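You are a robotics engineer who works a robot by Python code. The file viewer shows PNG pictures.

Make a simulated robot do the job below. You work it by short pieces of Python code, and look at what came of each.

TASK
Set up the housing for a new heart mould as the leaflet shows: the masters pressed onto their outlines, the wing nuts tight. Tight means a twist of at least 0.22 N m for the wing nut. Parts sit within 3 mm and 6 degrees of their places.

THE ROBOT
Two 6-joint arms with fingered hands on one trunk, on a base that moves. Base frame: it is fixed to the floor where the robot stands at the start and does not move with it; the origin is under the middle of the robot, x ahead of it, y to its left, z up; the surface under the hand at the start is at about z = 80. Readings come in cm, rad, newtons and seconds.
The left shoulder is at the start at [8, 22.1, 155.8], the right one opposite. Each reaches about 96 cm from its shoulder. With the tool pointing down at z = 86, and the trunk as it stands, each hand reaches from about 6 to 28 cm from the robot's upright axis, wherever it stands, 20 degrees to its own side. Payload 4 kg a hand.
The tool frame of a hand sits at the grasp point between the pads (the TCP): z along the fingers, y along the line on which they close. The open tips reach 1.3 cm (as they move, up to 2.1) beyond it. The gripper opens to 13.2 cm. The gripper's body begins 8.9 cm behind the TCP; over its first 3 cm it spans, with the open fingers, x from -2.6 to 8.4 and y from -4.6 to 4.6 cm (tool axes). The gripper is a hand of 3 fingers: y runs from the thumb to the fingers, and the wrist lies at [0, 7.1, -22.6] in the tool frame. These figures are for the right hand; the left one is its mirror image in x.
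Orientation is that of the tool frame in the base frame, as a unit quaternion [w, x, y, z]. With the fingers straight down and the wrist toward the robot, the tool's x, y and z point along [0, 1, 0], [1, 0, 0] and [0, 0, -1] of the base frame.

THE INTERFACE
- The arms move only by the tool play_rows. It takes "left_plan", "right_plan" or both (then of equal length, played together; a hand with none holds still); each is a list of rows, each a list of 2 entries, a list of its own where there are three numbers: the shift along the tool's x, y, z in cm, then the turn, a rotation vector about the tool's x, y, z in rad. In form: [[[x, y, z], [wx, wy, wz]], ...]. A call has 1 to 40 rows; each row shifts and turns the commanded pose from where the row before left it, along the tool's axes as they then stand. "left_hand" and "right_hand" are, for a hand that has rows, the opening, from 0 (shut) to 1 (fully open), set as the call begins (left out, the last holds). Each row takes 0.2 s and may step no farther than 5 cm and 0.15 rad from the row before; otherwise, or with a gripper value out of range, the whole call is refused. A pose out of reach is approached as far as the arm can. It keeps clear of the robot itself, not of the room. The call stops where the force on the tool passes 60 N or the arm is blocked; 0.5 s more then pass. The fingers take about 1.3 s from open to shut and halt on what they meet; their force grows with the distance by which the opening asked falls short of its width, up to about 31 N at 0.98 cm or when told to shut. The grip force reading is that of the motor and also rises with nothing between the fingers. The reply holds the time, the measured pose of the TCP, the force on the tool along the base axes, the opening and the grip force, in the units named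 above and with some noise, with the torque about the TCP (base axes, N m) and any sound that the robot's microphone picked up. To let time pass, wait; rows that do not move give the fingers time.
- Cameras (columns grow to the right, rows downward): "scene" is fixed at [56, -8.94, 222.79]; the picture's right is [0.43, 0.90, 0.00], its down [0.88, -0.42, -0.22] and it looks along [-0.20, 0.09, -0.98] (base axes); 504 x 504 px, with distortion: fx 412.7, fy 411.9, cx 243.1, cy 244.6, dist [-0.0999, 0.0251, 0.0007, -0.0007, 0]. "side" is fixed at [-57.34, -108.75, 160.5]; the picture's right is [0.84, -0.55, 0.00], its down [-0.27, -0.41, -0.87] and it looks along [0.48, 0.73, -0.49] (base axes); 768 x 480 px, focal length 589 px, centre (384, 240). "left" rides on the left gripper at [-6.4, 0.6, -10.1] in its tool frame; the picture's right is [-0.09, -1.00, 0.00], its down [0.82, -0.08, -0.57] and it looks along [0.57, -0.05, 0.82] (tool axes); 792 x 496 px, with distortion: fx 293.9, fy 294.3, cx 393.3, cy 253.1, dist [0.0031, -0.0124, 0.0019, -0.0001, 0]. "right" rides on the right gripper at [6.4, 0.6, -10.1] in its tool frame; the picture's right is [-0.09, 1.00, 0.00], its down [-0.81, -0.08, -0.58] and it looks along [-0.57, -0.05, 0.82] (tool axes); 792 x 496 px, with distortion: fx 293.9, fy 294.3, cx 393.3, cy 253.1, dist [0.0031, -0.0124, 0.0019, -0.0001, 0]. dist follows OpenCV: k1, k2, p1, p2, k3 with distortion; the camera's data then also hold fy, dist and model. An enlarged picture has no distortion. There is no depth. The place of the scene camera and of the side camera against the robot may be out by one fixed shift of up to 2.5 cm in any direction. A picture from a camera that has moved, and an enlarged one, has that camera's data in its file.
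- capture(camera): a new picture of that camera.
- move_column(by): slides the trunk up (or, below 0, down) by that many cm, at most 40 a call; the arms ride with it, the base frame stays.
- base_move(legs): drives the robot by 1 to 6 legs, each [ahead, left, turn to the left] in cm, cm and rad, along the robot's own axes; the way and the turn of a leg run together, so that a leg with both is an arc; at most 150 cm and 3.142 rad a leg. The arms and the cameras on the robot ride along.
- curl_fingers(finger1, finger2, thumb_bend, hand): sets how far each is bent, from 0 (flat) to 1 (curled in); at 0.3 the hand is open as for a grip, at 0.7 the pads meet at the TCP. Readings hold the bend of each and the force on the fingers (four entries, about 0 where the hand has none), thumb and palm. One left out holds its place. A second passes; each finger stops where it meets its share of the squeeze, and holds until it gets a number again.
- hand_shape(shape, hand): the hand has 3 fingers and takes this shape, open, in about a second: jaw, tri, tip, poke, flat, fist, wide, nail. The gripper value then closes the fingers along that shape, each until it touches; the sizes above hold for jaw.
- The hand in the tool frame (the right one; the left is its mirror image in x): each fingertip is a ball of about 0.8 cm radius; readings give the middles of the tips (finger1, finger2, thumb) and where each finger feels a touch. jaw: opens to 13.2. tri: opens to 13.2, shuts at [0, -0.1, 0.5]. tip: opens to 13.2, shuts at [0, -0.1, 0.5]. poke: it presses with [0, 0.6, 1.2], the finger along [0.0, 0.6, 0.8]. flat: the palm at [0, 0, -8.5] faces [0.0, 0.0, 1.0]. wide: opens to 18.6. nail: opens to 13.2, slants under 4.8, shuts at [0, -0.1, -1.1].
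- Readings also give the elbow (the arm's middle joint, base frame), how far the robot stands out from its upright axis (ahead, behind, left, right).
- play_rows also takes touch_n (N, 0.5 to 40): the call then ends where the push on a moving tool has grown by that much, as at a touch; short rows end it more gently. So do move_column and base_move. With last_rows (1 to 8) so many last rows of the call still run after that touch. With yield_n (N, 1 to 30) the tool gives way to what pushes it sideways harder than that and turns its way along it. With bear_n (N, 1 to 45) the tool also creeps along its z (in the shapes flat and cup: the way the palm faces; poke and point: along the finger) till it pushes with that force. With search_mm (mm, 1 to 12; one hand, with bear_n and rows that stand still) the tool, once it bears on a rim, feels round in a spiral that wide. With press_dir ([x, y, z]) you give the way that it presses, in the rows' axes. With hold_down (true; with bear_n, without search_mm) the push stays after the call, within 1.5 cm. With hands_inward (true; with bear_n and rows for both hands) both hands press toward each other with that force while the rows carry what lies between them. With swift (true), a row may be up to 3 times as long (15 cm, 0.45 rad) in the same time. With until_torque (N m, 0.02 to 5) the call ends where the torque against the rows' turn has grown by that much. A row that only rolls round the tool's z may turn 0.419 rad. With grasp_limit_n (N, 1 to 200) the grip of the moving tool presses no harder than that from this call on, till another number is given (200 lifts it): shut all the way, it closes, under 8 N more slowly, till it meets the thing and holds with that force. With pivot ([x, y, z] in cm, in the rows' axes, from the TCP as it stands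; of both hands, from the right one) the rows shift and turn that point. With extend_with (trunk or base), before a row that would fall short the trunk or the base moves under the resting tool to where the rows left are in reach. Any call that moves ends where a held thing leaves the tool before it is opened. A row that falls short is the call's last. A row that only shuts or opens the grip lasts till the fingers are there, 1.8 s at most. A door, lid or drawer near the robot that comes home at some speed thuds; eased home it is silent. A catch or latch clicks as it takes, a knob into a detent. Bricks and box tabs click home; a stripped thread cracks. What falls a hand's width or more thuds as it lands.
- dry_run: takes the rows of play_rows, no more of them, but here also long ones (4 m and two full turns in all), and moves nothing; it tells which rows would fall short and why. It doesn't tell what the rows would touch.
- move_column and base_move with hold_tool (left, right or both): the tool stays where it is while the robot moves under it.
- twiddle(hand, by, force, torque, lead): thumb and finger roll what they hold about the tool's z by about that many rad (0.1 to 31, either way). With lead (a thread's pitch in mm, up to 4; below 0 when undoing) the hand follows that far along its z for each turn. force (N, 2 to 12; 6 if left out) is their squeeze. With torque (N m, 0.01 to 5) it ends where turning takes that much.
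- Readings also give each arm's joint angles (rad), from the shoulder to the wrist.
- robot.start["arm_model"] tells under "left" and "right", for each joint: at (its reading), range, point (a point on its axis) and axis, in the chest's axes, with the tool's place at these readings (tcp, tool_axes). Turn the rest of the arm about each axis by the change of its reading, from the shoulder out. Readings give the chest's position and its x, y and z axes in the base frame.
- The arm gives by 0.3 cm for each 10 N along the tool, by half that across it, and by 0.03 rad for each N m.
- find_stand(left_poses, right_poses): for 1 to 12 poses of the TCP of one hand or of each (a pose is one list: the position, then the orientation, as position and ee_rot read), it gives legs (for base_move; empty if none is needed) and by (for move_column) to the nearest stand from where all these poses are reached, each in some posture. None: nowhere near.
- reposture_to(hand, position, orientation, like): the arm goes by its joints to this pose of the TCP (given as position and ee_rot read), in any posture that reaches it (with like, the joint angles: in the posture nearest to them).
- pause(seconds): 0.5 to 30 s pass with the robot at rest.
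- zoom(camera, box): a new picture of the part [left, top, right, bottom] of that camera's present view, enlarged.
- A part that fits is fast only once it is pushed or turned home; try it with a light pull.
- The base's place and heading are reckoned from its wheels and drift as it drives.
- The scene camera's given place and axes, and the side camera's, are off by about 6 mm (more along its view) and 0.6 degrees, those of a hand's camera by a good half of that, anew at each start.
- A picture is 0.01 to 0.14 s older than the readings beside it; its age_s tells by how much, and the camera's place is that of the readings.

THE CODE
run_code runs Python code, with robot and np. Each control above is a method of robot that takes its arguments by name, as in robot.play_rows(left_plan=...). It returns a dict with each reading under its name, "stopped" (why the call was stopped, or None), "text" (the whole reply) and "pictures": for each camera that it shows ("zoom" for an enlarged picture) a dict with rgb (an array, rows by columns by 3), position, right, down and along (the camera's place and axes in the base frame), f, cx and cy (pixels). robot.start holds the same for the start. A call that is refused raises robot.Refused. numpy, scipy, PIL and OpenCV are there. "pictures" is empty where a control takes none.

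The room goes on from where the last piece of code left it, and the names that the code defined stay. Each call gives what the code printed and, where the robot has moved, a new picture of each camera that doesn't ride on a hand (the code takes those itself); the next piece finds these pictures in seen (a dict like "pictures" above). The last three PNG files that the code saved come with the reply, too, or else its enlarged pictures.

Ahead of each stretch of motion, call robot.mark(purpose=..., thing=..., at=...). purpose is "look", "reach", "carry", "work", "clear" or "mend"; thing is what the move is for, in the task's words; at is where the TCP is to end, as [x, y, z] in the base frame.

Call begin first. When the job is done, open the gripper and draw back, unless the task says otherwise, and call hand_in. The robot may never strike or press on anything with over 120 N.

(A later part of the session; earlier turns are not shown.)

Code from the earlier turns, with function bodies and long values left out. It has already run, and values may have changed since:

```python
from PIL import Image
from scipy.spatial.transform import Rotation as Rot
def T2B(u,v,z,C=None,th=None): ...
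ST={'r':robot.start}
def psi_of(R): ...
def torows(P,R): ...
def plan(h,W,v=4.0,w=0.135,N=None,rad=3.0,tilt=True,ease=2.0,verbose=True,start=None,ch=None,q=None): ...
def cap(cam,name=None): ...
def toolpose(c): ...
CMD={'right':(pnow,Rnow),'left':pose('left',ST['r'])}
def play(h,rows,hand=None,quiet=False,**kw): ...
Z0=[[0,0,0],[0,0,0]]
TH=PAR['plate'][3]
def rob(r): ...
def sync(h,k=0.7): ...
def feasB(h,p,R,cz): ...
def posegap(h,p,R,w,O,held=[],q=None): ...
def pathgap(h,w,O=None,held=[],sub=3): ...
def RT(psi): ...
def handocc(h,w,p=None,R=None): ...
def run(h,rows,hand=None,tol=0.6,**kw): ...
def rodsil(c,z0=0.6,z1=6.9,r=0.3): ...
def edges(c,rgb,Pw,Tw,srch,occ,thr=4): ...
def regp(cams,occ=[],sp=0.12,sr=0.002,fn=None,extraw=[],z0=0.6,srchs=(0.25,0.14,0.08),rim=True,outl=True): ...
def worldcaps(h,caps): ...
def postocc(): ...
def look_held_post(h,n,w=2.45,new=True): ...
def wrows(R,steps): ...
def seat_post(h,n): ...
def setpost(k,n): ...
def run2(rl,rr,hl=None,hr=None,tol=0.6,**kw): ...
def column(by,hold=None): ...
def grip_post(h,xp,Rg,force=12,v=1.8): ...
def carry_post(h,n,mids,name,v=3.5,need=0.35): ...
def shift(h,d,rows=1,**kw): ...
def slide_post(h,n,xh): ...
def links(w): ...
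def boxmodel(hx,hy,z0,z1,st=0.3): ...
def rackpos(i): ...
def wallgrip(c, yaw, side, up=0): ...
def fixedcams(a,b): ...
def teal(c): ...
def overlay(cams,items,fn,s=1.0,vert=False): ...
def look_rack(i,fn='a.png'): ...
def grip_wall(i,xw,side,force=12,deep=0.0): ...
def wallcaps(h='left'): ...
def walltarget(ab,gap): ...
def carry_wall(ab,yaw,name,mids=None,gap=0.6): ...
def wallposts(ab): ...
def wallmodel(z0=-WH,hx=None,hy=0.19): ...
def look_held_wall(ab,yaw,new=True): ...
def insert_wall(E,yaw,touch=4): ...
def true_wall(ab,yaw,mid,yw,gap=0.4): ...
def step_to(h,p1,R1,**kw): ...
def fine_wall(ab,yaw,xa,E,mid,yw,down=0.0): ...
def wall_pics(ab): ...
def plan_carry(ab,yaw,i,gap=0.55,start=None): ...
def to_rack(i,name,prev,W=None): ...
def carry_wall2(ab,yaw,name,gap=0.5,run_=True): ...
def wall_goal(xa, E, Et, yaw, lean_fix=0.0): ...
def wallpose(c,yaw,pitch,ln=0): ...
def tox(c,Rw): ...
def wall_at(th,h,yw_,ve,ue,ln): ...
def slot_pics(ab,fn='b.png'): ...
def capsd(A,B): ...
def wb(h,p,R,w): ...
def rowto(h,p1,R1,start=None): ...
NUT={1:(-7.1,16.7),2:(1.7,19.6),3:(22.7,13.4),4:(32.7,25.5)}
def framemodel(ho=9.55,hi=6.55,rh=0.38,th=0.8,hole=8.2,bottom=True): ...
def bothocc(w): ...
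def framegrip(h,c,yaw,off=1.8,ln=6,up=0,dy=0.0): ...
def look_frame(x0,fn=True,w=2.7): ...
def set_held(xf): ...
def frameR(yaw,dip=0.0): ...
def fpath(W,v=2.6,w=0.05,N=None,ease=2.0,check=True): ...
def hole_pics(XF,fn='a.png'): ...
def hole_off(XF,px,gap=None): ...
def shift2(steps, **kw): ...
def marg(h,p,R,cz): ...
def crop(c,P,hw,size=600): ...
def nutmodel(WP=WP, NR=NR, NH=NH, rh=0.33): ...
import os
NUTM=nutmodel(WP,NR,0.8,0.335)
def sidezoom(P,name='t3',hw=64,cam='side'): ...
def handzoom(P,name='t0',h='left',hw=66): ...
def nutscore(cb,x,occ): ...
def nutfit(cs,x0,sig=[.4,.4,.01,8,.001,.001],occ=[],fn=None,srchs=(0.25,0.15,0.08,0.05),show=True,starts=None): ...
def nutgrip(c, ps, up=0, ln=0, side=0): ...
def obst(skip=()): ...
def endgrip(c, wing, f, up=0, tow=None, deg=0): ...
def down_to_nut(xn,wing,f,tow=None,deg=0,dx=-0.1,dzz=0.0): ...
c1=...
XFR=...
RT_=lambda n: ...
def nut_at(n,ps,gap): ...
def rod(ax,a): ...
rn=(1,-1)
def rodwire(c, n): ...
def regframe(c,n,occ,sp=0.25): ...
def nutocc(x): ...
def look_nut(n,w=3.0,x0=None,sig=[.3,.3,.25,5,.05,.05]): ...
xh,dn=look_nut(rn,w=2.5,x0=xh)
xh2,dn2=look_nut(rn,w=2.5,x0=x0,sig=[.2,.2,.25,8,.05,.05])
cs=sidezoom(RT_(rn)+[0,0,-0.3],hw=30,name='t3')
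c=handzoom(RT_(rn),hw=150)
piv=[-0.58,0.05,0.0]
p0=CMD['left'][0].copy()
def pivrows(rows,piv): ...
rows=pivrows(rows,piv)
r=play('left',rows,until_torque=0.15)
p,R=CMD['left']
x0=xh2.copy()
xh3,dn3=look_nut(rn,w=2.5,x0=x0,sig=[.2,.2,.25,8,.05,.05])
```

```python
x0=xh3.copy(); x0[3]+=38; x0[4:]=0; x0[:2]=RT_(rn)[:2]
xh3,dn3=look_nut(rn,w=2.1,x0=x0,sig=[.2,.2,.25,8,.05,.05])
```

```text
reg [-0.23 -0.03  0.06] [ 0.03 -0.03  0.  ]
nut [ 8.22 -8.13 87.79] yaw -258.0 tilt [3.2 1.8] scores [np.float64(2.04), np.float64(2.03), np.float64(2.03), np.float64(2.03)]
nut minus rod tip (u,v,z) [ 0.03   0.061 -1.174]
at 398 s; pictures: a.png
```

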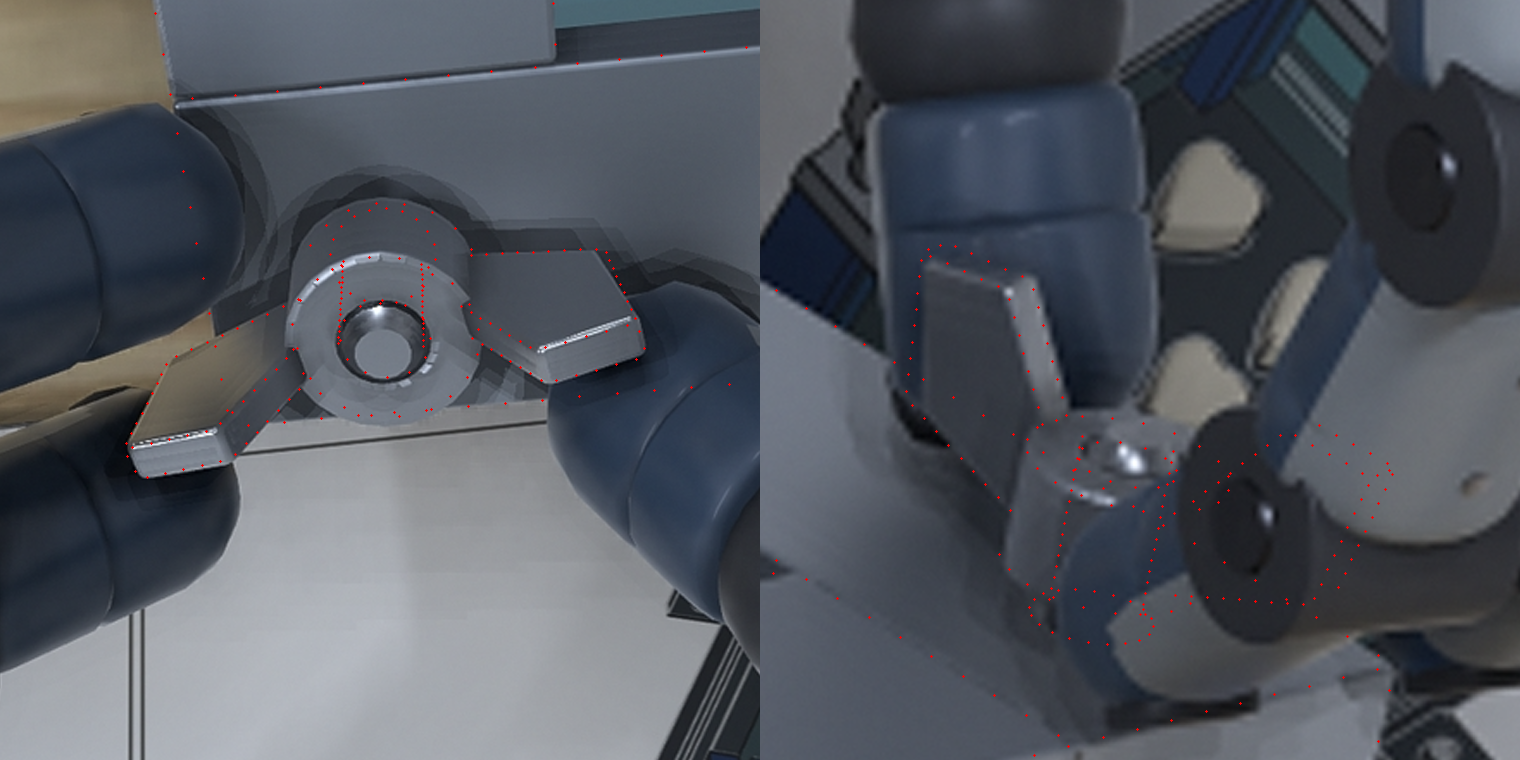

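```python
x0=xh3.copy(); x0[4:]=0; x0[:2]=RT_(rn)[:2]
xh4,dn4=look_nut(rn,w=2.1,x0=x0,sig=[.2,.2,.25,8,.001,.001])
cs=sidezoom(RT_(rn)+[0,0,-0.3],hw=16,name='t3'); 
Image.fromarray(cs['rgb']).resize((1536,960),Image.LANCZOS).save('b.png')
```

```text
reg [-0.22 -0.03  0.06] [ 0.03 -0.03  0.  ]
nut [ 8.3  -8.21 87.76] yaw -259.5 tilt [0. 0.] scores [np.float64(1.92), np.float64(1.92), np.float64(1.92), np.float64(1.91)]
nut minus rod tip (u,v,z) [ 0.102 -0.013 -1.196]
at 398 s; pictures: a.png, b.png
```

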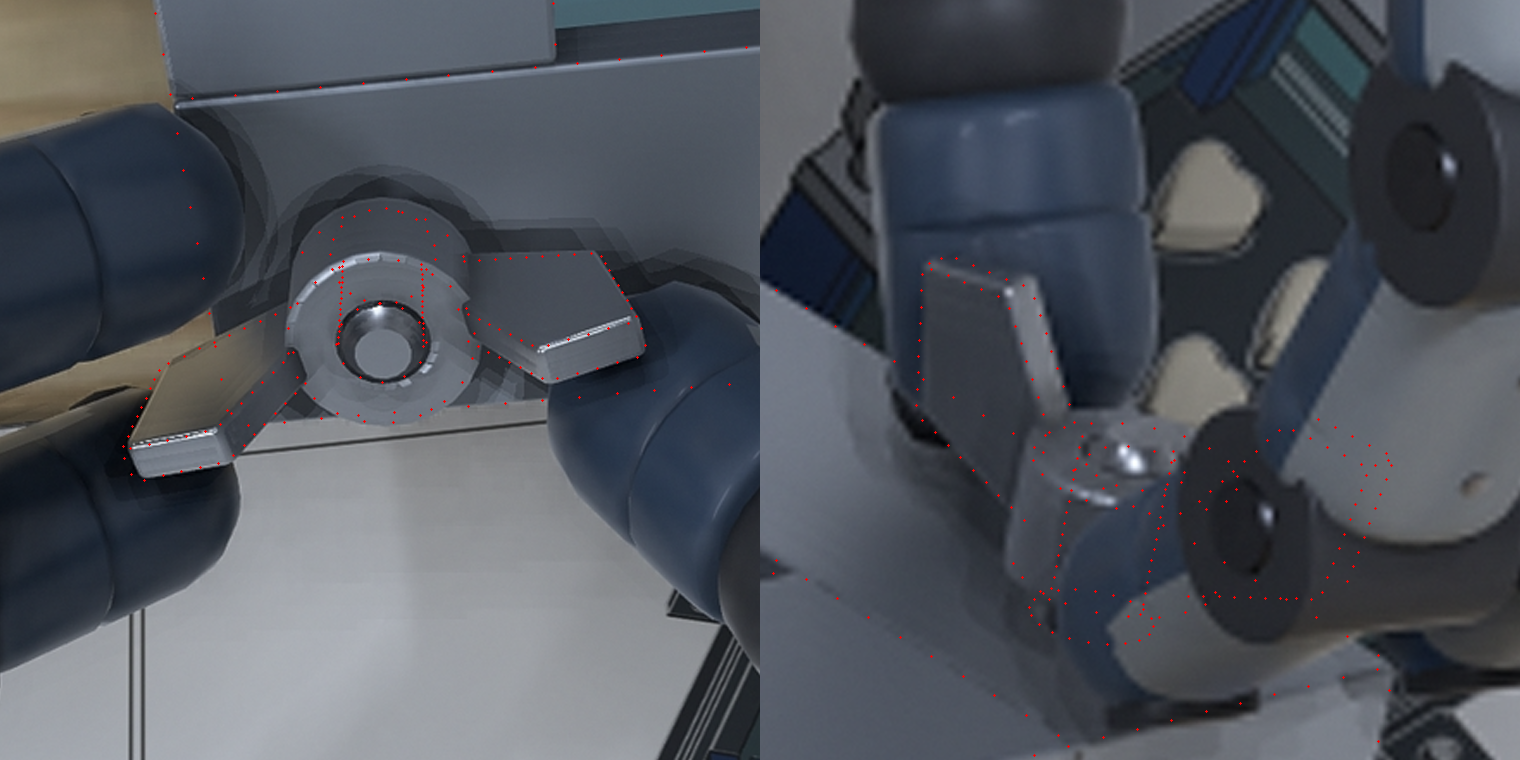

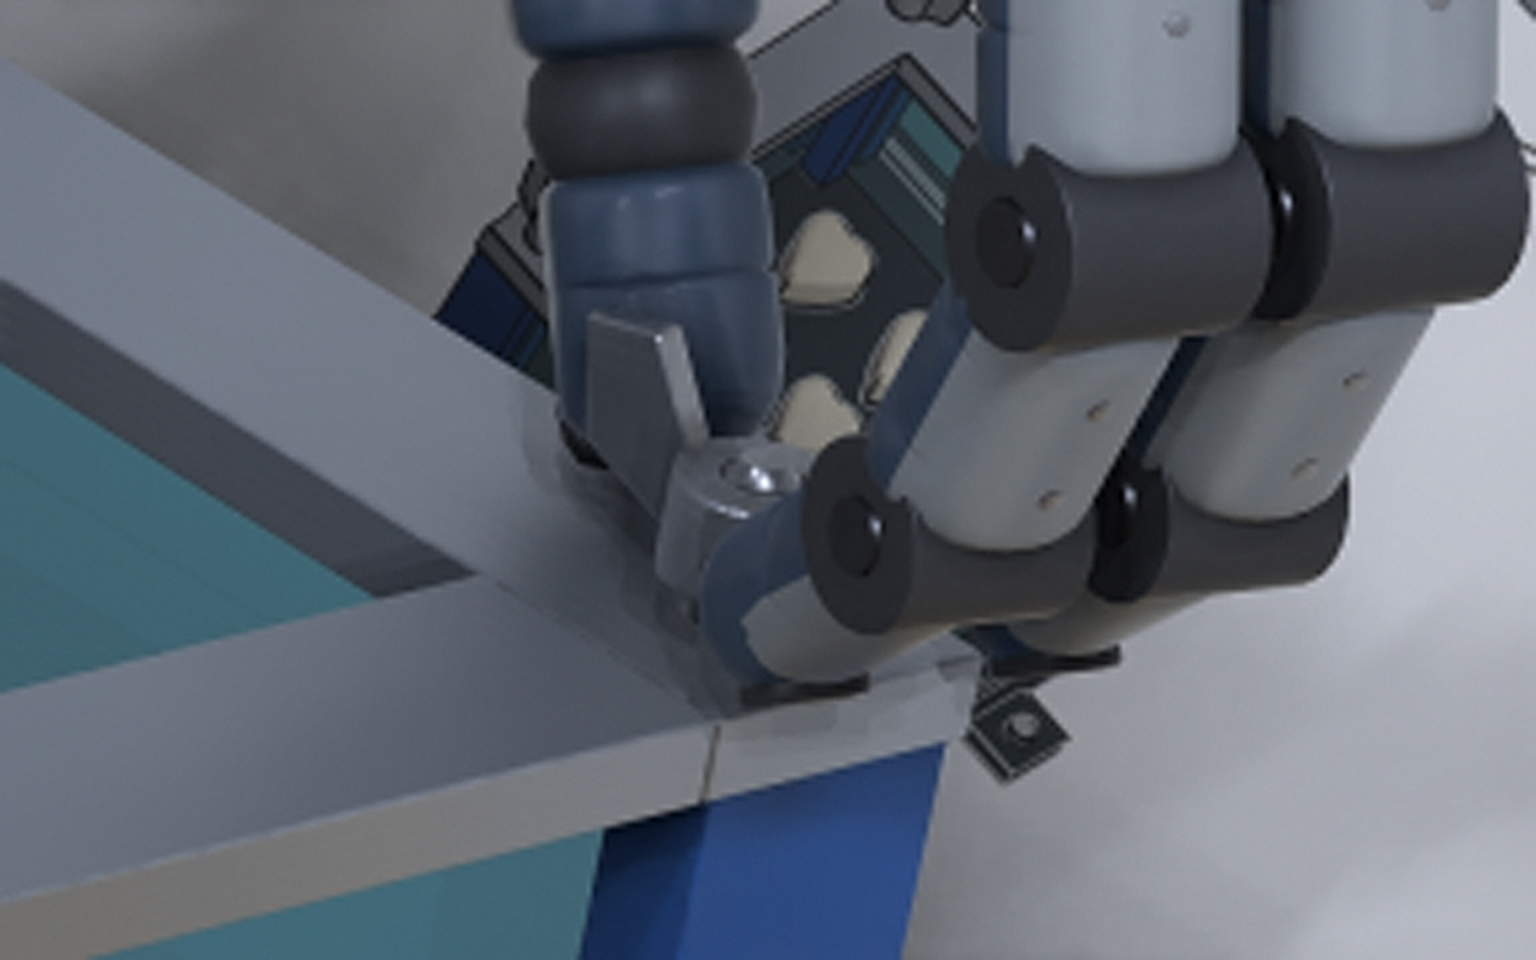

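```python
AOFF=np.array([0.115,0.09,0.0])
def RA(n): return RT_(n)+AOFF
def spinpath(n,R,a0,a1,th=(0,-2.95,0.4),rad=1.85,off=0.13,step=24,ztcp=89.15,r0=None,blend=75):
    # thumb-tip angles in the tool's axes (growing = clockwise from above)
    k=int(np.ceil((a1-a0)/step)); A=np.linspace(a0,a1,k+1)[1:]; out=[]
    for a in A:
        rr=rad+off*np.sin(np.radians(a))
        if r0 is not None: s=min(1,(a-a0)/blend); rr=r0+(rr-r0)*(1-(1-s)**2)
        v=np.array([rr*np.cos(np.radians(a)),rr*np.sin(np.radians(a)),0])-np.array([th[0],th[1],0])
        p=RA(n)+R@v; p[2]=ztcp; out.append(p)
    return np.array(out)
def thumbang(n,th=(0,-2.95,0.4)):
    p,R=CMD['left']; v=R.T@((p+R@np.array(th)-RA(n))*[1,1,0]); return np.degrees(np.arctan2(v[1],v[0])),np.hypot(v[0],v[1])
def prow(P,R=None):
    p,R0=CMD['left']; P=np.vstack([p,P]); return [[(R0.T@(P[i+1]-P[i])).tolist(),[0,0,0]] for i in range(len(P)-1)]
a0,r0=thumbang(rn); print(a0,r0)
p,R=CMD['left']
P=spinpath(rn,R,a0,a0+125+720,r0=r0,rad=1.88)
rows=[[(R.T@[0,0,89.15-p[2]]).tolist(),[0,0,0]],Z0]
Pp=np.vstack([[p[0],p[1],89.15],P]); rows+=[[(R.T@(Pp[i+1]-Pp[i])).tolist(),[0,0,0]] for i in range(len(P))]
print(len(rows),Z0,robot.dry_run(left_plan=rows)['text'])
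robot.mark(purpose='work',thing='wing nut',at=P[-1].round(2).tolist())
r=play('left',rows,4.1/13.2,touch_n=7)
print(r['left_finger forces'],r['left_fingertips'],r.get('left_touch'),thumbang(rn))
```

```text
-80.98007099270497 3.0652232482812463
38 [[0, 0, 0], [0, 0, 0]] every row is in reach
left fingertips at the last pose, as now bent (base frame): [[62.5, -29.8, 88.7], [64.8, -30.6, 88.6], [64.9, -26.4, 88.7]]
t=411.4 left p=[ 64.37 -28.27  89.24] psi=-109.0 zax=[-0.007  0.005] F=[2.3, 0.1, 0.2] T=[0.0, -0.02, -0.08] w=4.03 g=0.0 cz=156.23
[0.0, 0.0, 0.0, 0.0, 2.0, 0.0] [[-1.3, 2.81, 0.52], [1.13, 2.87, 0.48], [0.08, -2.82, 0.41]] [None, None, [-0.82, -2.68, 0.36]] (np.float64(44.0621504220282), np.float64(1.9664445531787815))
at 411 s; pictures: scene, side
```

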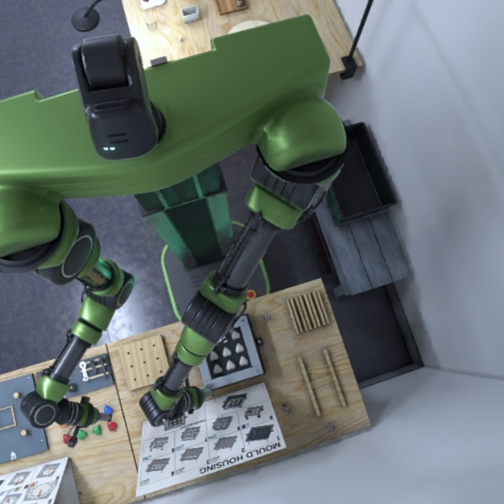

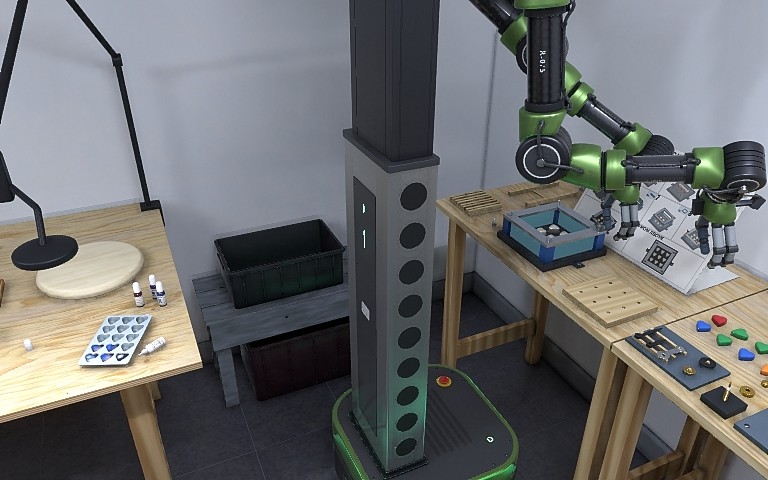

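```python
x0=xh4.copy(); x0[2]-=0.2; x0[:2]=RT_(rn)[:2]
xh5,dn5=look_nut(rn,w=4.1,x0=x0,sig=[.1,.1,.25,8,.001,.001])
```

```text
reg [ 0.03 -0.13  0.02] [ 0.01 -0.05  0.  ]
nut [ 8.25 -8.19 87.61] yaw -267.0 tilt [-0.  0.] scores [np.float64(1.66), np.float64(1.65), np.float64(1.63), np.float64(1.54)]
nut minus rod tip (u,v,z) [ 0.054  0.002 -1.351]
at 411 s; pictures: a.png
```

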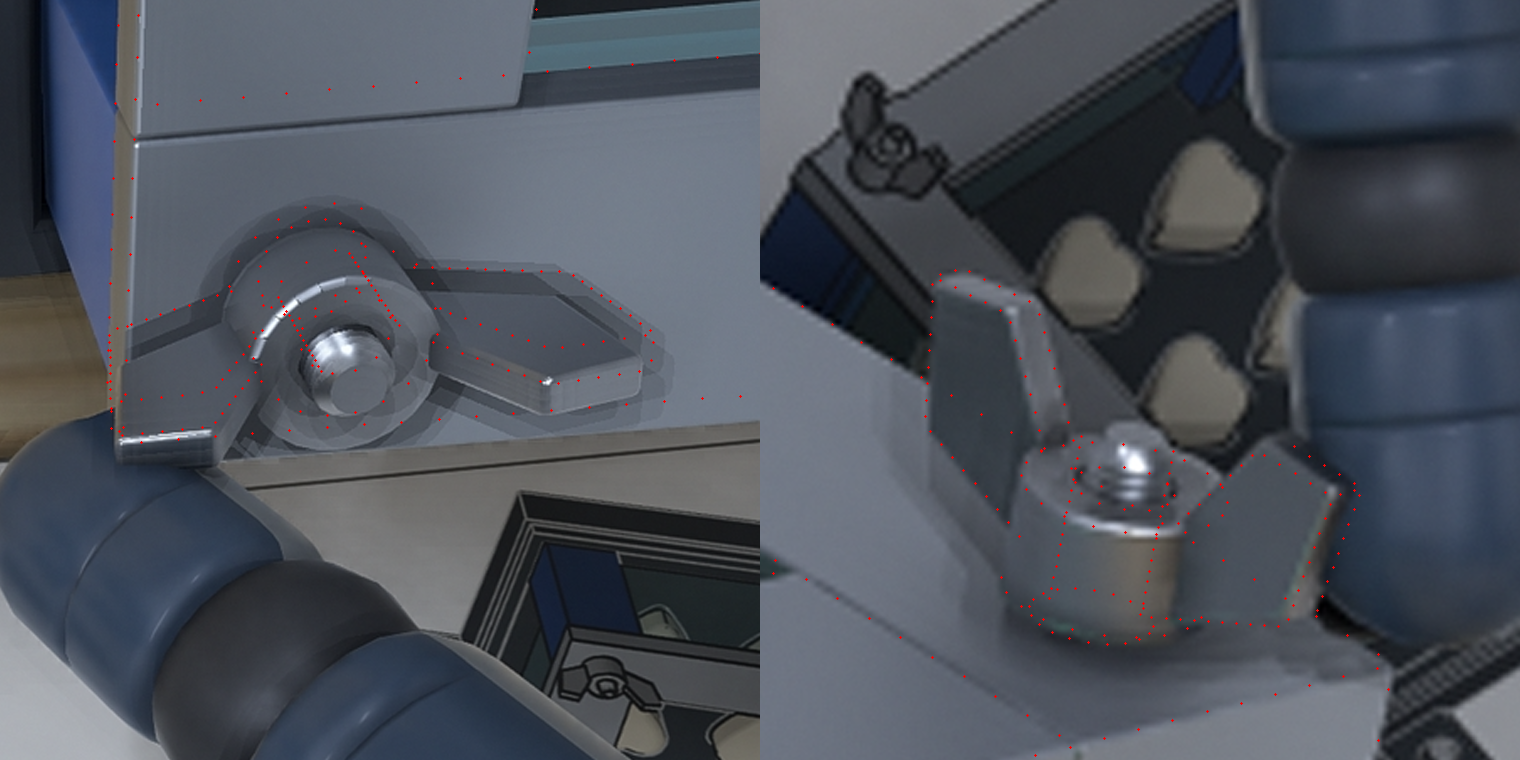

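```python
a0,r0=thumbang(rn); p,R=CMD['left']
P=spinpath(rn,R,a0,a0+840,rad=1.88)
rows=prow(P); print(len(rows))
robot.mark(purpose='work',thing='wing nut',at=P[21].round(2).tolist())
r=play('left',rows,touch_n=5)
print(r['left_finger forces'],r['left_fingertips'],r.get('left_touch'),thumbang(rn))
```

```text
35
t=420.0 left p=[ 63.65 -24.6   89.17] psi=-108.6 zax=[-0.013  0.008] F=[0.4, 1.0, -0.2] T=[-0.02, -0.01, -0.01] w=4.25 g=0.0 cz=156.21
    ["stopped in row 26 (left hand): the force on the tool changed by as much as was asked; the commanded pose now lies on the row's line, as far along as the tool got"]
[0.0, 0.0, 0.0, 0.1, 0.0, 0.0] [[-1.3, 2.81, 0.52], [1.13, 2.87, 0.48], [-0.05, -3.11, 0.43]] None (np.float64(-102.58712336135393), np.float64(1.9868218724301658))
at 420 s; pictures: scene, side
```

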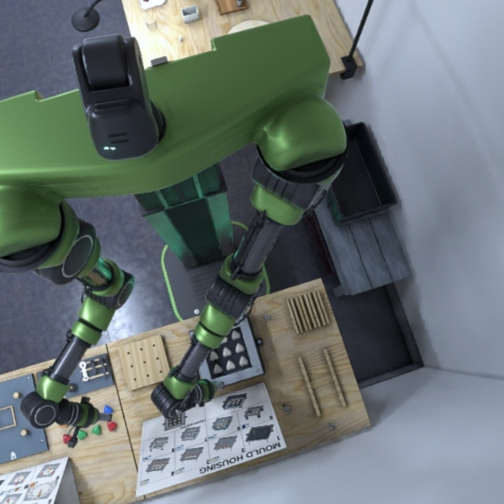

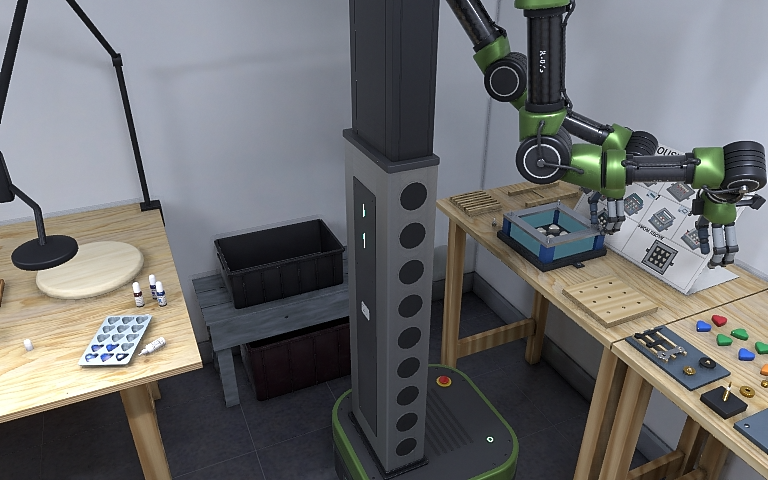

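```python
def look_on(n,yaw,z,w=4.1,fn='a.png',span=(-20,-10,0,10,20),side=True,h='left'):
    # nut on its rod: fit yaw and height
    p,R=CMD[h]; occ=handocc(h,w)
    c=handzoom(RT_(n)+[0,0,-0.5],hw=110); c['position']=np.array(c['position'])-AOFF-0.1*R[:,0]
    x0=np.r_[RT_(n)[:2],z,yaw+TH,0,0]
    cams=[c]; c2,M1=regframe(c,n,occ+nutocc(x0),0.08); cams=[c2]; Ms=[M1]; print('reg',(c2['position']-c['position']).round(2))
    if side:
        cs=sidezoom(RT_(n)+[0,0,0.0],hw=16); cs2,M2=regframe(cs,n,occ+nutocc(x0),0.1); cams.append(cs2); Ms.append(M2)
    x=nutfit(cams,x0,sig=[.05,.05,.15,10,.001,.001],occ=occ,starts=[[0,0,0,a,0,0] for a in span],srchs=(0.15,0.08,0.05)); print('above frame',round(x[2]-87.41,3),'wing (table)',round((x[3]-TH)%180,1))
    ims=[]
    for cc,M in zip(cams,Ms):
        cc=crop(cc,RT_(n)+[0,0,-0.5],2.6,760); overlay([cc],[(NUTM,x),(M,XFR)],'tmp_.png'); ims.append(np.array(Image.open('tmp_.png')))
    os.remove('tmp_.png'); Image.fromarray(np.hstack(ims)).save(fn)
    return x
xo=look_on(rn,-267-(600-0),87.43,span=(-40,-30,-20,-10,0,10,20,30))
```

```text
reg [ 0.09 -0.05  0.06]
nut [ 8.24 -8.15 87.43] yaw -840.4 tilt [-0.  0.] scores [np.float64(1.53), np.float64(1.52), np.float64(1.35), np.float64(1.28)]
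above frame 0.019 wing (table) 59.6
at 420 s; pictures: a.png
```

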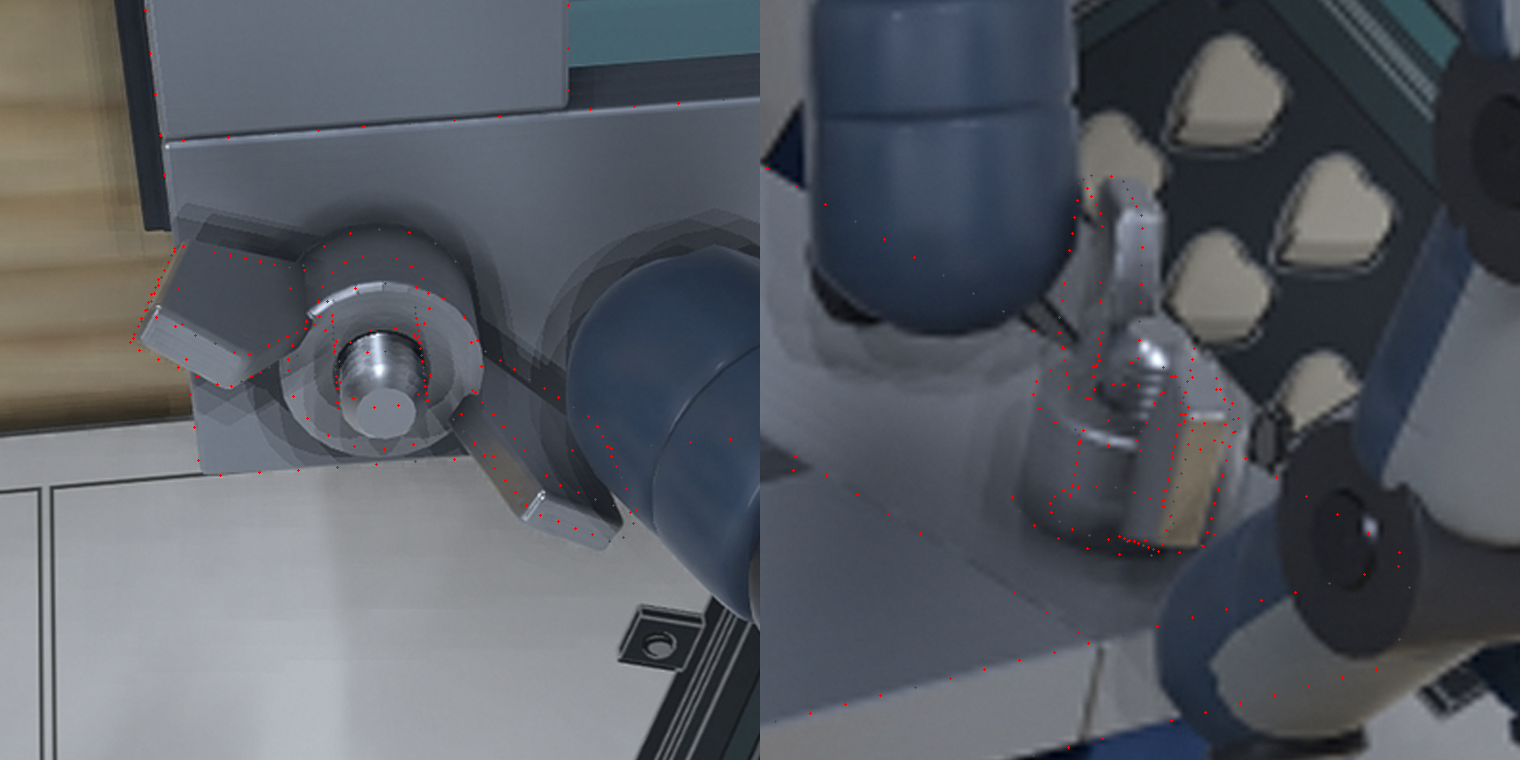

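```python
p,R=CMD['left']; R1=RT(-100.0); piv=[0.6,-0.03,0]
p1=RA(rn)-R1@np.array(piv); p1[2]=89.05
print((p1-p).round(2))
robot.mark(purpose='work',thing='wing nut',at=p1.round(2).tolist())
r=play('left',torows(np.array([p,(p+p1)/2,p1]),Rot.from_matrix([R,R1,R1])))
print(r['left_finger forces'])
T0=np.array(r['left_wrist_torque']); F0=np.array(r['left_contact_force'])
rows=[Z0,Z0]+pivrows([[[0,0,0],[0,0,0.06]]]*3+[[[0,0,0],[0,0,0.035]]]*30,piv)
r=play('left',rows,1.6/13.2,until_torque=0.27,grasp_limit_n=200)
print(r['left_finger forces'],r['left_fingertips'],r.get('left_touch'))
```

```text
[ 0.15  0.99 -0.06]
t=420.9 left p=[ 63.84 -23.58  89.23] psi=-109.1 zax=[ 0.007 -0.007] F=[-0.2, 0.2, 0.6] T=[-0.04, -0.01, -0.01] w=4.12 g=0.1 cz=156.23
[0.1, 0.1, 0.1, 0.0, 0.0, 0.0]
t=429.2 left p=[ 64.53 -23.17  89.11] psi=-179.7 zax=[ 0.011 -0.008] F=[0.8, 2.9, -0.4] T=[0.03, -0.03, 0.2] w=1.5 g=0.0 cz=156.31
[0.0, 4.7, 0.1, 0.0, 7.9, 0.0] [[-1.17, 1.54, 0.52], [1.21, 1.66, 0.48], [0.03, -1.74, 0.41]] [None, [0.56, 1.64, 0.46], [0.57, -1.56, 0.44]]
at 429 s; pictures: scene, side
```

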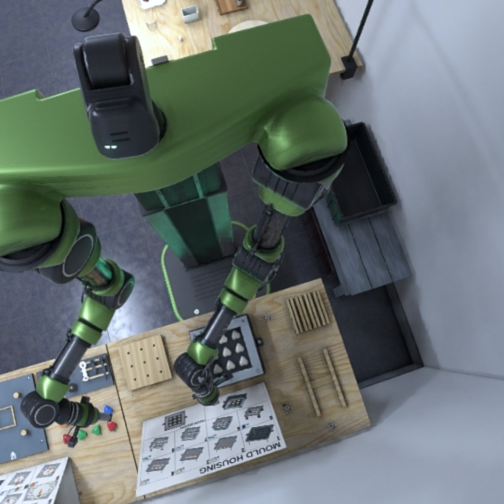

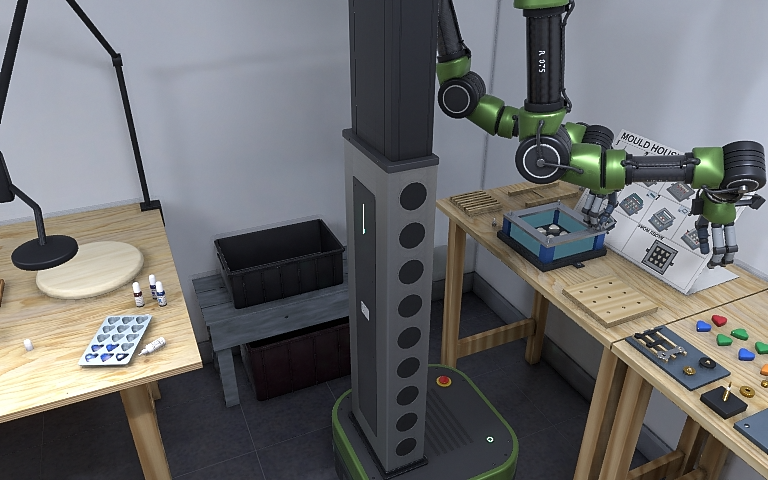

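```python
print([l for l in r['text'].split('\n') if 'allow' in l], r['left_joint angles'])
for k in (10,12,14,16,18):
    print(k*0.06,robot.dry_run(left_plan=pivrows([[[0,0,0],[0,0,0.06]]]*k,piv))['text'].split('\n')[0])
xo2=look_on(rn,57-55,87.41,w=1.6,span=(-20,-10,0,10,20))
```

```text
["left joints allow a turn about the tool's z of: [0.698, -5.236]"] [-0.852, 0.188, 0.0, 1.244, -0.661, -1.094, -1.93]
0.6 every row is in reach
0.72 every row is in reach
0.84 every row is in reach
0.96 left hand would fall short: row 15, 16 (row 15: joint 6 at its end (1 is at the shoulder); short by 0.1 cm and 0.052 rad; another posture of the arm reaches the last pose; with extend_with the robot looks for a place from which the rows are in reach)
1.08 left hand would fall short: row 15, 16, 17, 18 (row 15: joint 6 at its end (1 is at the shoulder); short by 0.1 cm and 0.052 rad; another posture of the arm reaches the last pose; with extend_with the robot looks for a place from which the rows are in reach)
reg [ 0.07  0.05 -0.  ]
nut [ 8.14 -8.17 87.35] yaw 0.7 tilt [0. 0.] scores [np.float64(2.1), np.float64(1.87), np.float64(1.74), np.float64(1.67)]
above frame -0.061 wing (table) 0.7
at 429 s; pictures: scene, side, a.png
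```

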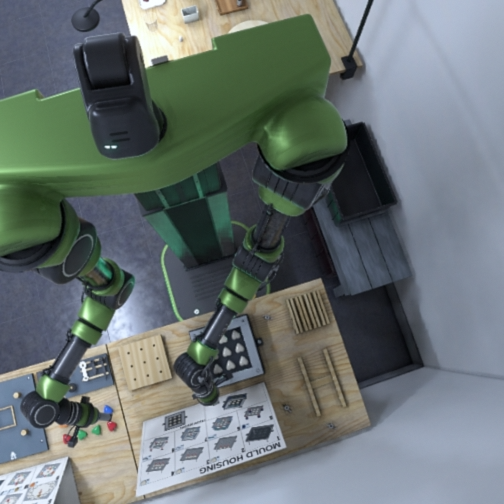

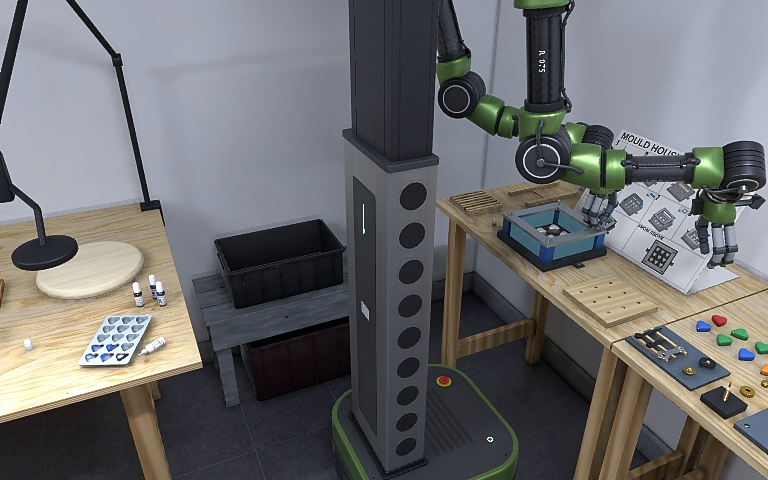

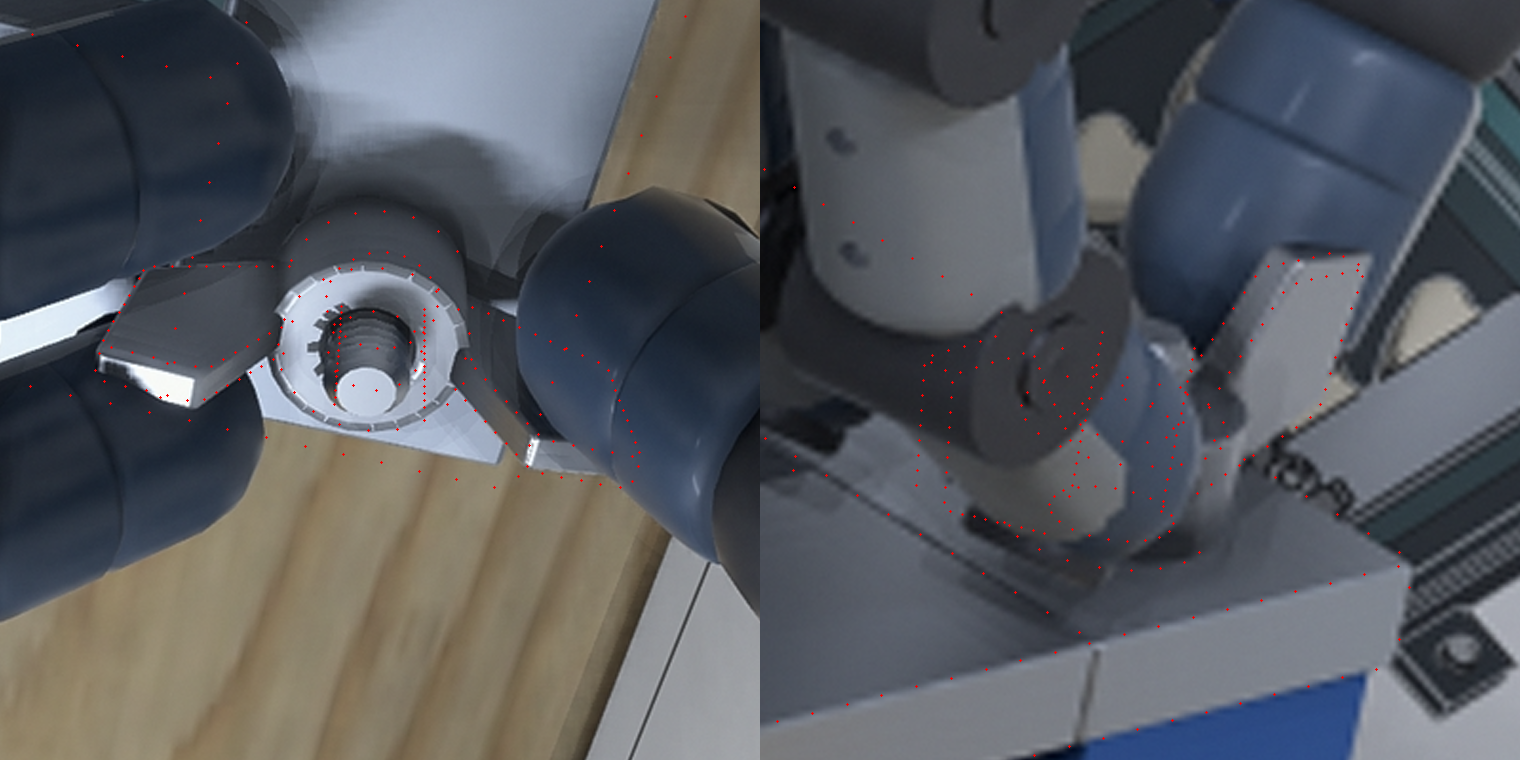

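```python
robot.mark(purpose='work',thing='wing nut',at=(RA(rn)-RT(-215)@np.array(piv)+[0,0,0.1]).round(2).tolist())
rows=pivrows([[[0,0,0],[0,0,0.05]]]*16,piv)+[Z0,Z0,Z0]
r=play('left',rows,until_torque=0.12)
print(r['left_finger forces'],r['left_fingertips'],r.get('left_touch'))
def rodtorque(n,r=None):
    r=r or ST['r']; p=np.array(r['left_position']); F=np.array(r['left_contact_force']); T=np.array(r['left_wrist_torque'])
    return T[2]+np.cross((p-RA(n))/100,F)[2]
print('torque about rod',rodtorque(rn))
```

```text
t=434.8 left p=[ 64.82 -23.42  89.08] psi=135.8 zax=[ 0.011 -0.006] F=[0.9, 1.0, -1.1] T=[0.0, 0.01, 0.23] w=1.59 g=0.1 cz=156.31
    ['stopped in row 18 (left hand): the torque grew by the amount asked; the commanded pose is now the measured one']
[0.0, 7.3, 0.0, 0.0, 8.4, 0.1] [[-1.17, 1.54, 0.52], [1.21, 1.66, 0.48], [0.03, -1.74, 0.41]] [None, [0.62, 1.65, 0.35], [0.57, -1.61, 0.36]]
torque about rod 0.23069199263490128
at 435 s; pictures: scene, side
```

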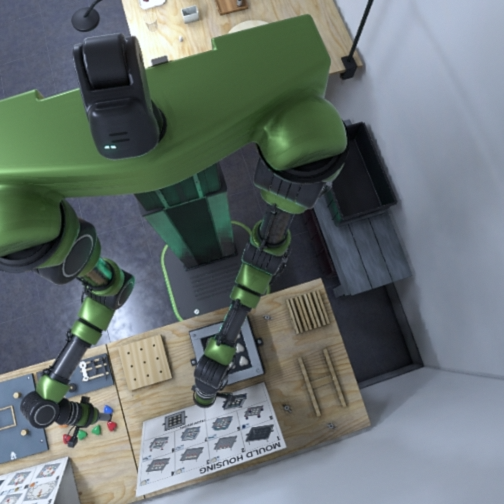

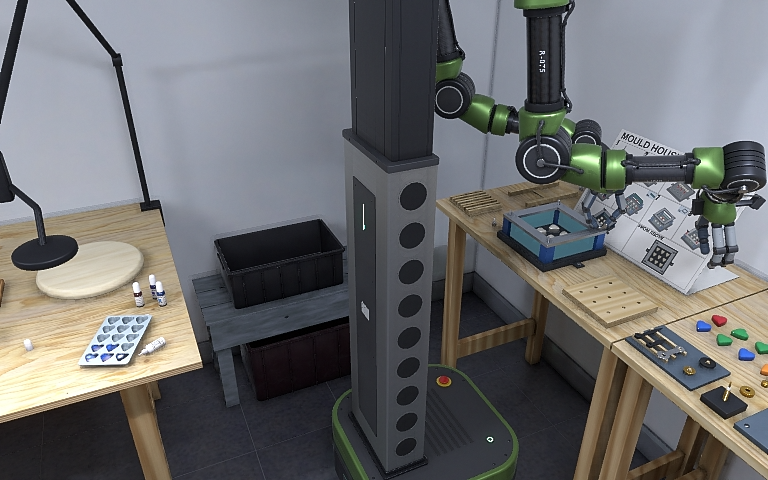

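```python
O=obst(skip=('nut1',)); print(O.keys())
c1=T2B(np.r_[NUT[1],80.0]); 
for ps_ in (-138,-110,42,70):
    for f in(1,-1):
        wing=ps_+14.2*f
        if abs((wing-56+90)%180-90)<3:
            pg,Rg=endgrip(c1,wing,f)
            print(ps_,f,[feasB('left',pg+[0,0,u],Rg,156.3) for u in(0,2,10)],{k:round(v,2) for k,v in posegap('left',pg,Rg,4.1,O).items() if v<3})
for n in [(-1,1),(1,1),(-1,-1)]:
    for cz in (156.3,158.5):
        print(n,cz,' '.join(f"{ps_}:{marg('left',RA(n)+[0,0,0.1]-RT(ps_)@[0.6,0,0],RT(ps_),cz):.2f}" for ps_ in range(160,-241,-15)))
```

```text
dict_keys(['rods', 'hearts', 'leaf', 'wall', 'frame', 'post1', 'post2', 'post4', 'post3', 'walls', 'nuts', 'rackb', 'rest'])
Traceback (most recent call last):
  File "code170", line 2, in <module>
    c1=T2B(np.r_[NUT[1],80.0]);
TypeError: T2B() missing 2 required positional arguments: 'v' and 'z'
at 435 s; pictures: none, as the robot has not moved
```

```python
c1=T2B(*NUT[1],80.0); O=obst(); O['nuts']=O['nuts'][np.linalg.norm(O['nuts'][:,:2]-c1[:2],axis=1)>3]
for ps_ in (-138,-110,42,70):
    for f in(1,-1):
        wing=ps_+14.2*f
        if abs((wing-56+90)%180-90)<3:
            pg,Rg=endgrip(c1,wing,f)
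            print(ps_,f,[feasB('left',pg+[0,0,u],Rg,156.3) for u in(0,2,10)],{k:round(v,2) for k,v in posegap('left',pg,Rg,4.1,O).items() if v<3})
for n in [(-1,1),(1,1),(-1,-1)]:
    for cz in (156.3,158.5):
        print(n,cz,' '.join(f"{ps_}:{marg('left',RA(n)+[0,0,0.1]-RT(ps_)@[0.6,0,0],RT(ps_),cz):.2f}" for ps_ in range(160,-241,-15)))
```

```text
-138 1 ['rel-101:0.77/j1/e1.58', 'rel-101:0.75/j1/e1.66', 'rel-101:0.62/j2/e1.95'] {'frame': np.float64(2.59), 'post3': np.float64(2.37)}
-110 -1 ['rel-74:0.52/j4/e1.50', 'rel-74:0.47/j4/e1.58', 'rel-74:0.29/j4/e1.87'] {'rods': np.float64(1.76), 'frame': np.float64(1.12), 'post3': np.float64(0.63), 'walls': np.float64(1.69), 'rackb': np.float64(2.52)}
42 1 ['rel49:0.28/j4/e1.44', 'rel49:0.23/j4/e1.52', 'rel49:0.03/j4/e1.81'] {'frame': np.float64(2.47), 'post3': np.float64(2.23)}
70 -1 ['rel72:0.51/j4/e1.52', 'rel72:0.46/j4/e1.60', 'rel72:0.29/j4/e1.89'] {'rods': np.float64(2.45), 'frame': np.float64(1.64), 'post3': np.float64(1.24), 'walls': np.float64(2.88), 'rackb': np.float64(1.61)}
(-1, 1) 156.3 160:0.44 145:-0.08 130:0.32 115:0.71 100:0.74 85:0.74 70:0.55 55:0.39 40:0.24 25:0.11 10:0.00 -5:-0.08 -20:-0.14 -35:-0.17 -50:-0.16 -65:-0.12 -80:-0.05 -95:0.05 -110:0.17 -125:0.32 -140:0.49 -155:0.67 -170:0.73 -185:0.70 -200:0.44 -215:-0.08 -230:0.32
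(-1, 1) 158.5 160:0.47 145:-0.07 130:0.35 115:0.73 100:0.76 85:0.78 70:0.60 55:0.44 40:0.29 25:0.16 10:0.06 -5:-0.02 -20:-0.08 -35:-0.10 -50:-0.09 -65:-0.06 -80:0.01 -95:0.11 -110:0.23 -125:0.37 -140:0.54 -155:0.72 -170:0.75 -185:0.72 -200:0.47 -215:-0.07 -230:0.35
(1, 1) 156.3 160:-0.06 145:0.22 130:0.60 115:0.91 100:0.78 85:0.61 70:0.46 55:0.31 40:0.19 25:0.08 10:0.00 -5:-0.05 -20:-0.08 -35:-0.07 -50:-0.04 -65:0.03 -80:0.12 -95:0.24 -110:0.38 -125:0.53 -140:0.70 -155:0.88 -170:0.73 -185:0.37 -200:-0.06 -215:0.22 -230:0.60
(1, 1) 158.5 160:-0.05 145:0.24 130:0.64 115:0.96 100:0.83 85:0.67 70:0.51 55:0.37 40:0.25 25:0.15 10:0.08 -5:0.03 -20:0.00 -35:0.01 -50:0.04 -65:0.09 -80:0.18 -95:0.29 -110:0.43 -125:0.59 -140:0.76 -155:0.93 -170:0.77 -185:0.40 -200:-0.05 -215:0.24 -230:0.64
(-1, -1) 156.3 160:0.73 145:0.48 130:0.06 115:0.11 100:0.52 85:0.84 70:0.82 55:0.65 40:0.48 25:0.33 10:0.20 -5:0.09 -20:-0.00 -35:-0.06 -50:-0.10 -65:-0.10 -80:-0.07 -95:-0.02 -110:0.07 -125:0.19 -140:0.32 -155:0.48 -170:0.65 -185:0.70 -200:0.73 -215:0.48 -230:0.06
(-1, -1) 158.5 160:0.73 145:0.52 130:0.08 115:0.12 100:0.55 85:0.89 70:0.87 55:0.70 40:0.54 25:0.39 10:0.26 -5:0.15 -20:0.07 -35:0.01 -50:-0.02 -65:-0.03 -80:-0.00 -95:0.05 -110:0.14 -125:0.24 -140:0.38 -155:0.53 -170:0.67 -185:0.70 -200:0.73 -215:0.52 -230:0.08
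at 435 s; pictures: none, as the robot has not moved
```

```python
NUTON={}
def nutpts(c,z0): return np.array([np.r_[c[:2],z0]+[r*np.cos(a),r*np.sin(a),z] for a in np.arange(0,6.28,0.5) for r,z in((1.85,1.7),(1.0,1.0))])
def obst3(skipnut=None,skipon=None):
    O=obst()
    if skipnut is not None and 'nuts' in O: 
        O['nuts']=O['nuts'][np.linalg.norm(O['nuts'][:,:2]-T2B(*NUT[skipnut],80)[:2],axis=1)>3]
    on=[nutpts(RT_(n),87.41) for n in NUTON if n!=skipon]
    if on: O['on']=np.vstack(on)
    return O
NUTON[rn]=dict(wing=-43)
wing1,f1=56-180,1
ph,Rh=endgrip(c1,wing1,f1,up=2.1)
p,R=CMD['left']
Ra=R@Rot.from_rotvec([0,0,-0.08]).as_matrix()
pm=np.r_[ph[:2],93.0]
def Rmix(A,B,t): return A@Rot.from_rotvec(Rot.from_matrix(A.T@B).as_rotvec()*t).as_matrix()
rows=plan('left',[(p+[0,0,4.2],Ra,1.6),(pm,Rmix(Ra,Rh,0.95),4.0),(ph,Rh)],v=3.6,w=0.13)
print(pathgap('left',4.1,obst3(skipnut=1,skipon=rn)),len(rows))
P_,R_,_=ST['path_left']; print([(round(P_[i][2],1),round(psi_of(R_[i].as_matrix())-TH)) for i in range(6)])
```

```text
left rows 15 tilt 0.0 margins [1.11 0.68 0.6  2.12 0.68 0.03] ikerr 0.0 maxdq 0.15
{'rods': (1.66, 0.7), 'frame': (0.35, 0.0), 'post1': (1.44, 0.0), 'post3': (2.59, 15.0), 'walls': (1.32, 0.0), 'rackb': (3.76, 15.0)} 15
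[(np.float64(89.0), 145), (np.float64(89.9), 146), (np.float64(92.4), 149), (np.float64(93.2), 156), (np.float64(93.2), 163), (np.float64(93.2), 170)]
at 435 s; pictures: none, as the robot has not moved
```

```python
robot.mark(purpose='reach',thing='wing nut',at=(ph-[0,0,2.1]).round(2).tolist())
r=run('left',[Z0]+rows,4.1/13.2); sync('left')
c=handzoom(c1+[0,0,0.8],hw=72); xn=nutfit([c],np.r_[c1,56+TH,0,0],occ=handocc('left',4.1),fn='a.png')
print(r['left_fingertips'],CMD['left'][0])
```

```text
t=439.8 left p=[52.91  3.65 83.9 ] psi=-147.6 zax=[-0.002  0.001] F=[0.6, 0.3, 0.4] T=[-0.01, 0.0, 0.02] w=4.2 g=0.2 cz=156.31
nut [-7.06 16.49 80.  ] yaw 56.3 tilt [0. 0.] scores [np.float64(2.15), np.float64(2.15), np.float64(2.14), np.float64(2.14)]
[[-1.23, 2.93, 0.47], [1.23, 2.87, 0.47], [-0.05, -3.0, 0.4]] [52.81   3.555 83.792]
at 440 s; pictures: scene, side, a.png
```

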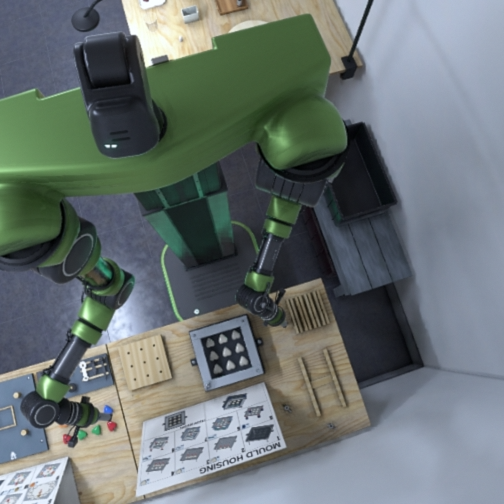

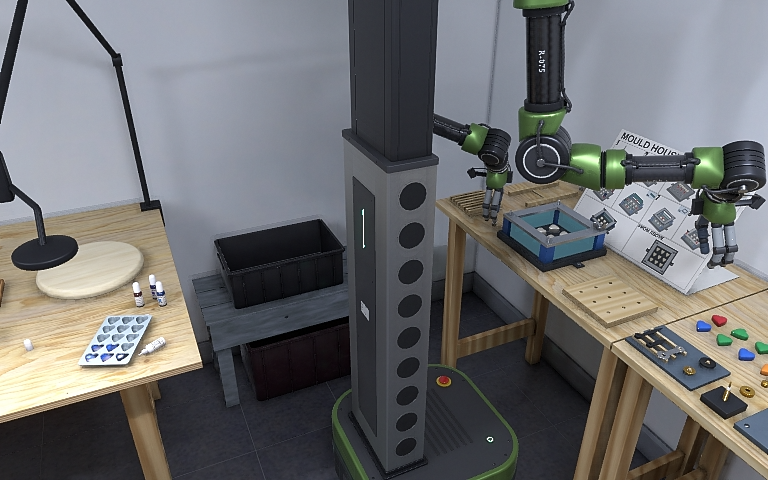

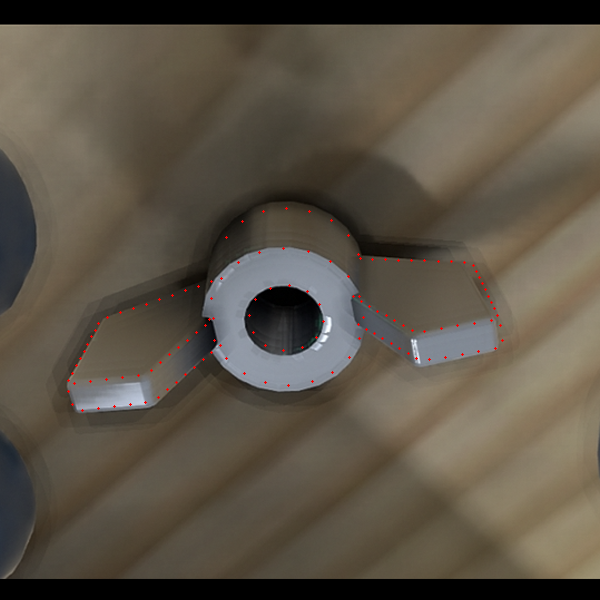

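```python
r=down_to_nut(xn,-123.7,1,dx=-0.1); sync('left')
c=handzoom(xn[:3]+[0,0,0.8],hw=110); xn2=nutfit([c],xn,occ=handocc('left',4.1),fn='a.png')
p,R=CMD['left']; print('nut in tool',(R.T@(xn2[:3]-p)).round(2),'wing-psi',(xn2[3]-psi_of(R))%180, p)
```

```text
move [-0.24 -0.17 -2.17]
t=441.5 left p=[52.62  3.44 81.71] psi=-147.6 zax=[-0.002  0.001] F=[-0.2, 0.4, -0.8] T=[-0.01, -0.02, -0.04] w=4.2 g=0.1 cz=156.31
[0.0, 0.0, 0.0, 0.1, 0.1, 0.0] [[-1.23, 2.93, 0.47], [1.23, 2.87, 0.47], [-0.05, -3.0, 0.4]] None
nut [-7.06 16.6  80.  ] yaw 56.6 tilt [0. 0.] scores [np.float64(2.26), np.float64(2.25), np.float64(2.24), np.float64(2.24)]
nut in tool [ 0.64 -0.02  1.61] wing-psi 15.341754598630587 [52.643  3.446 81.615]
at 442 s; pictures: scene, side, a.png
```

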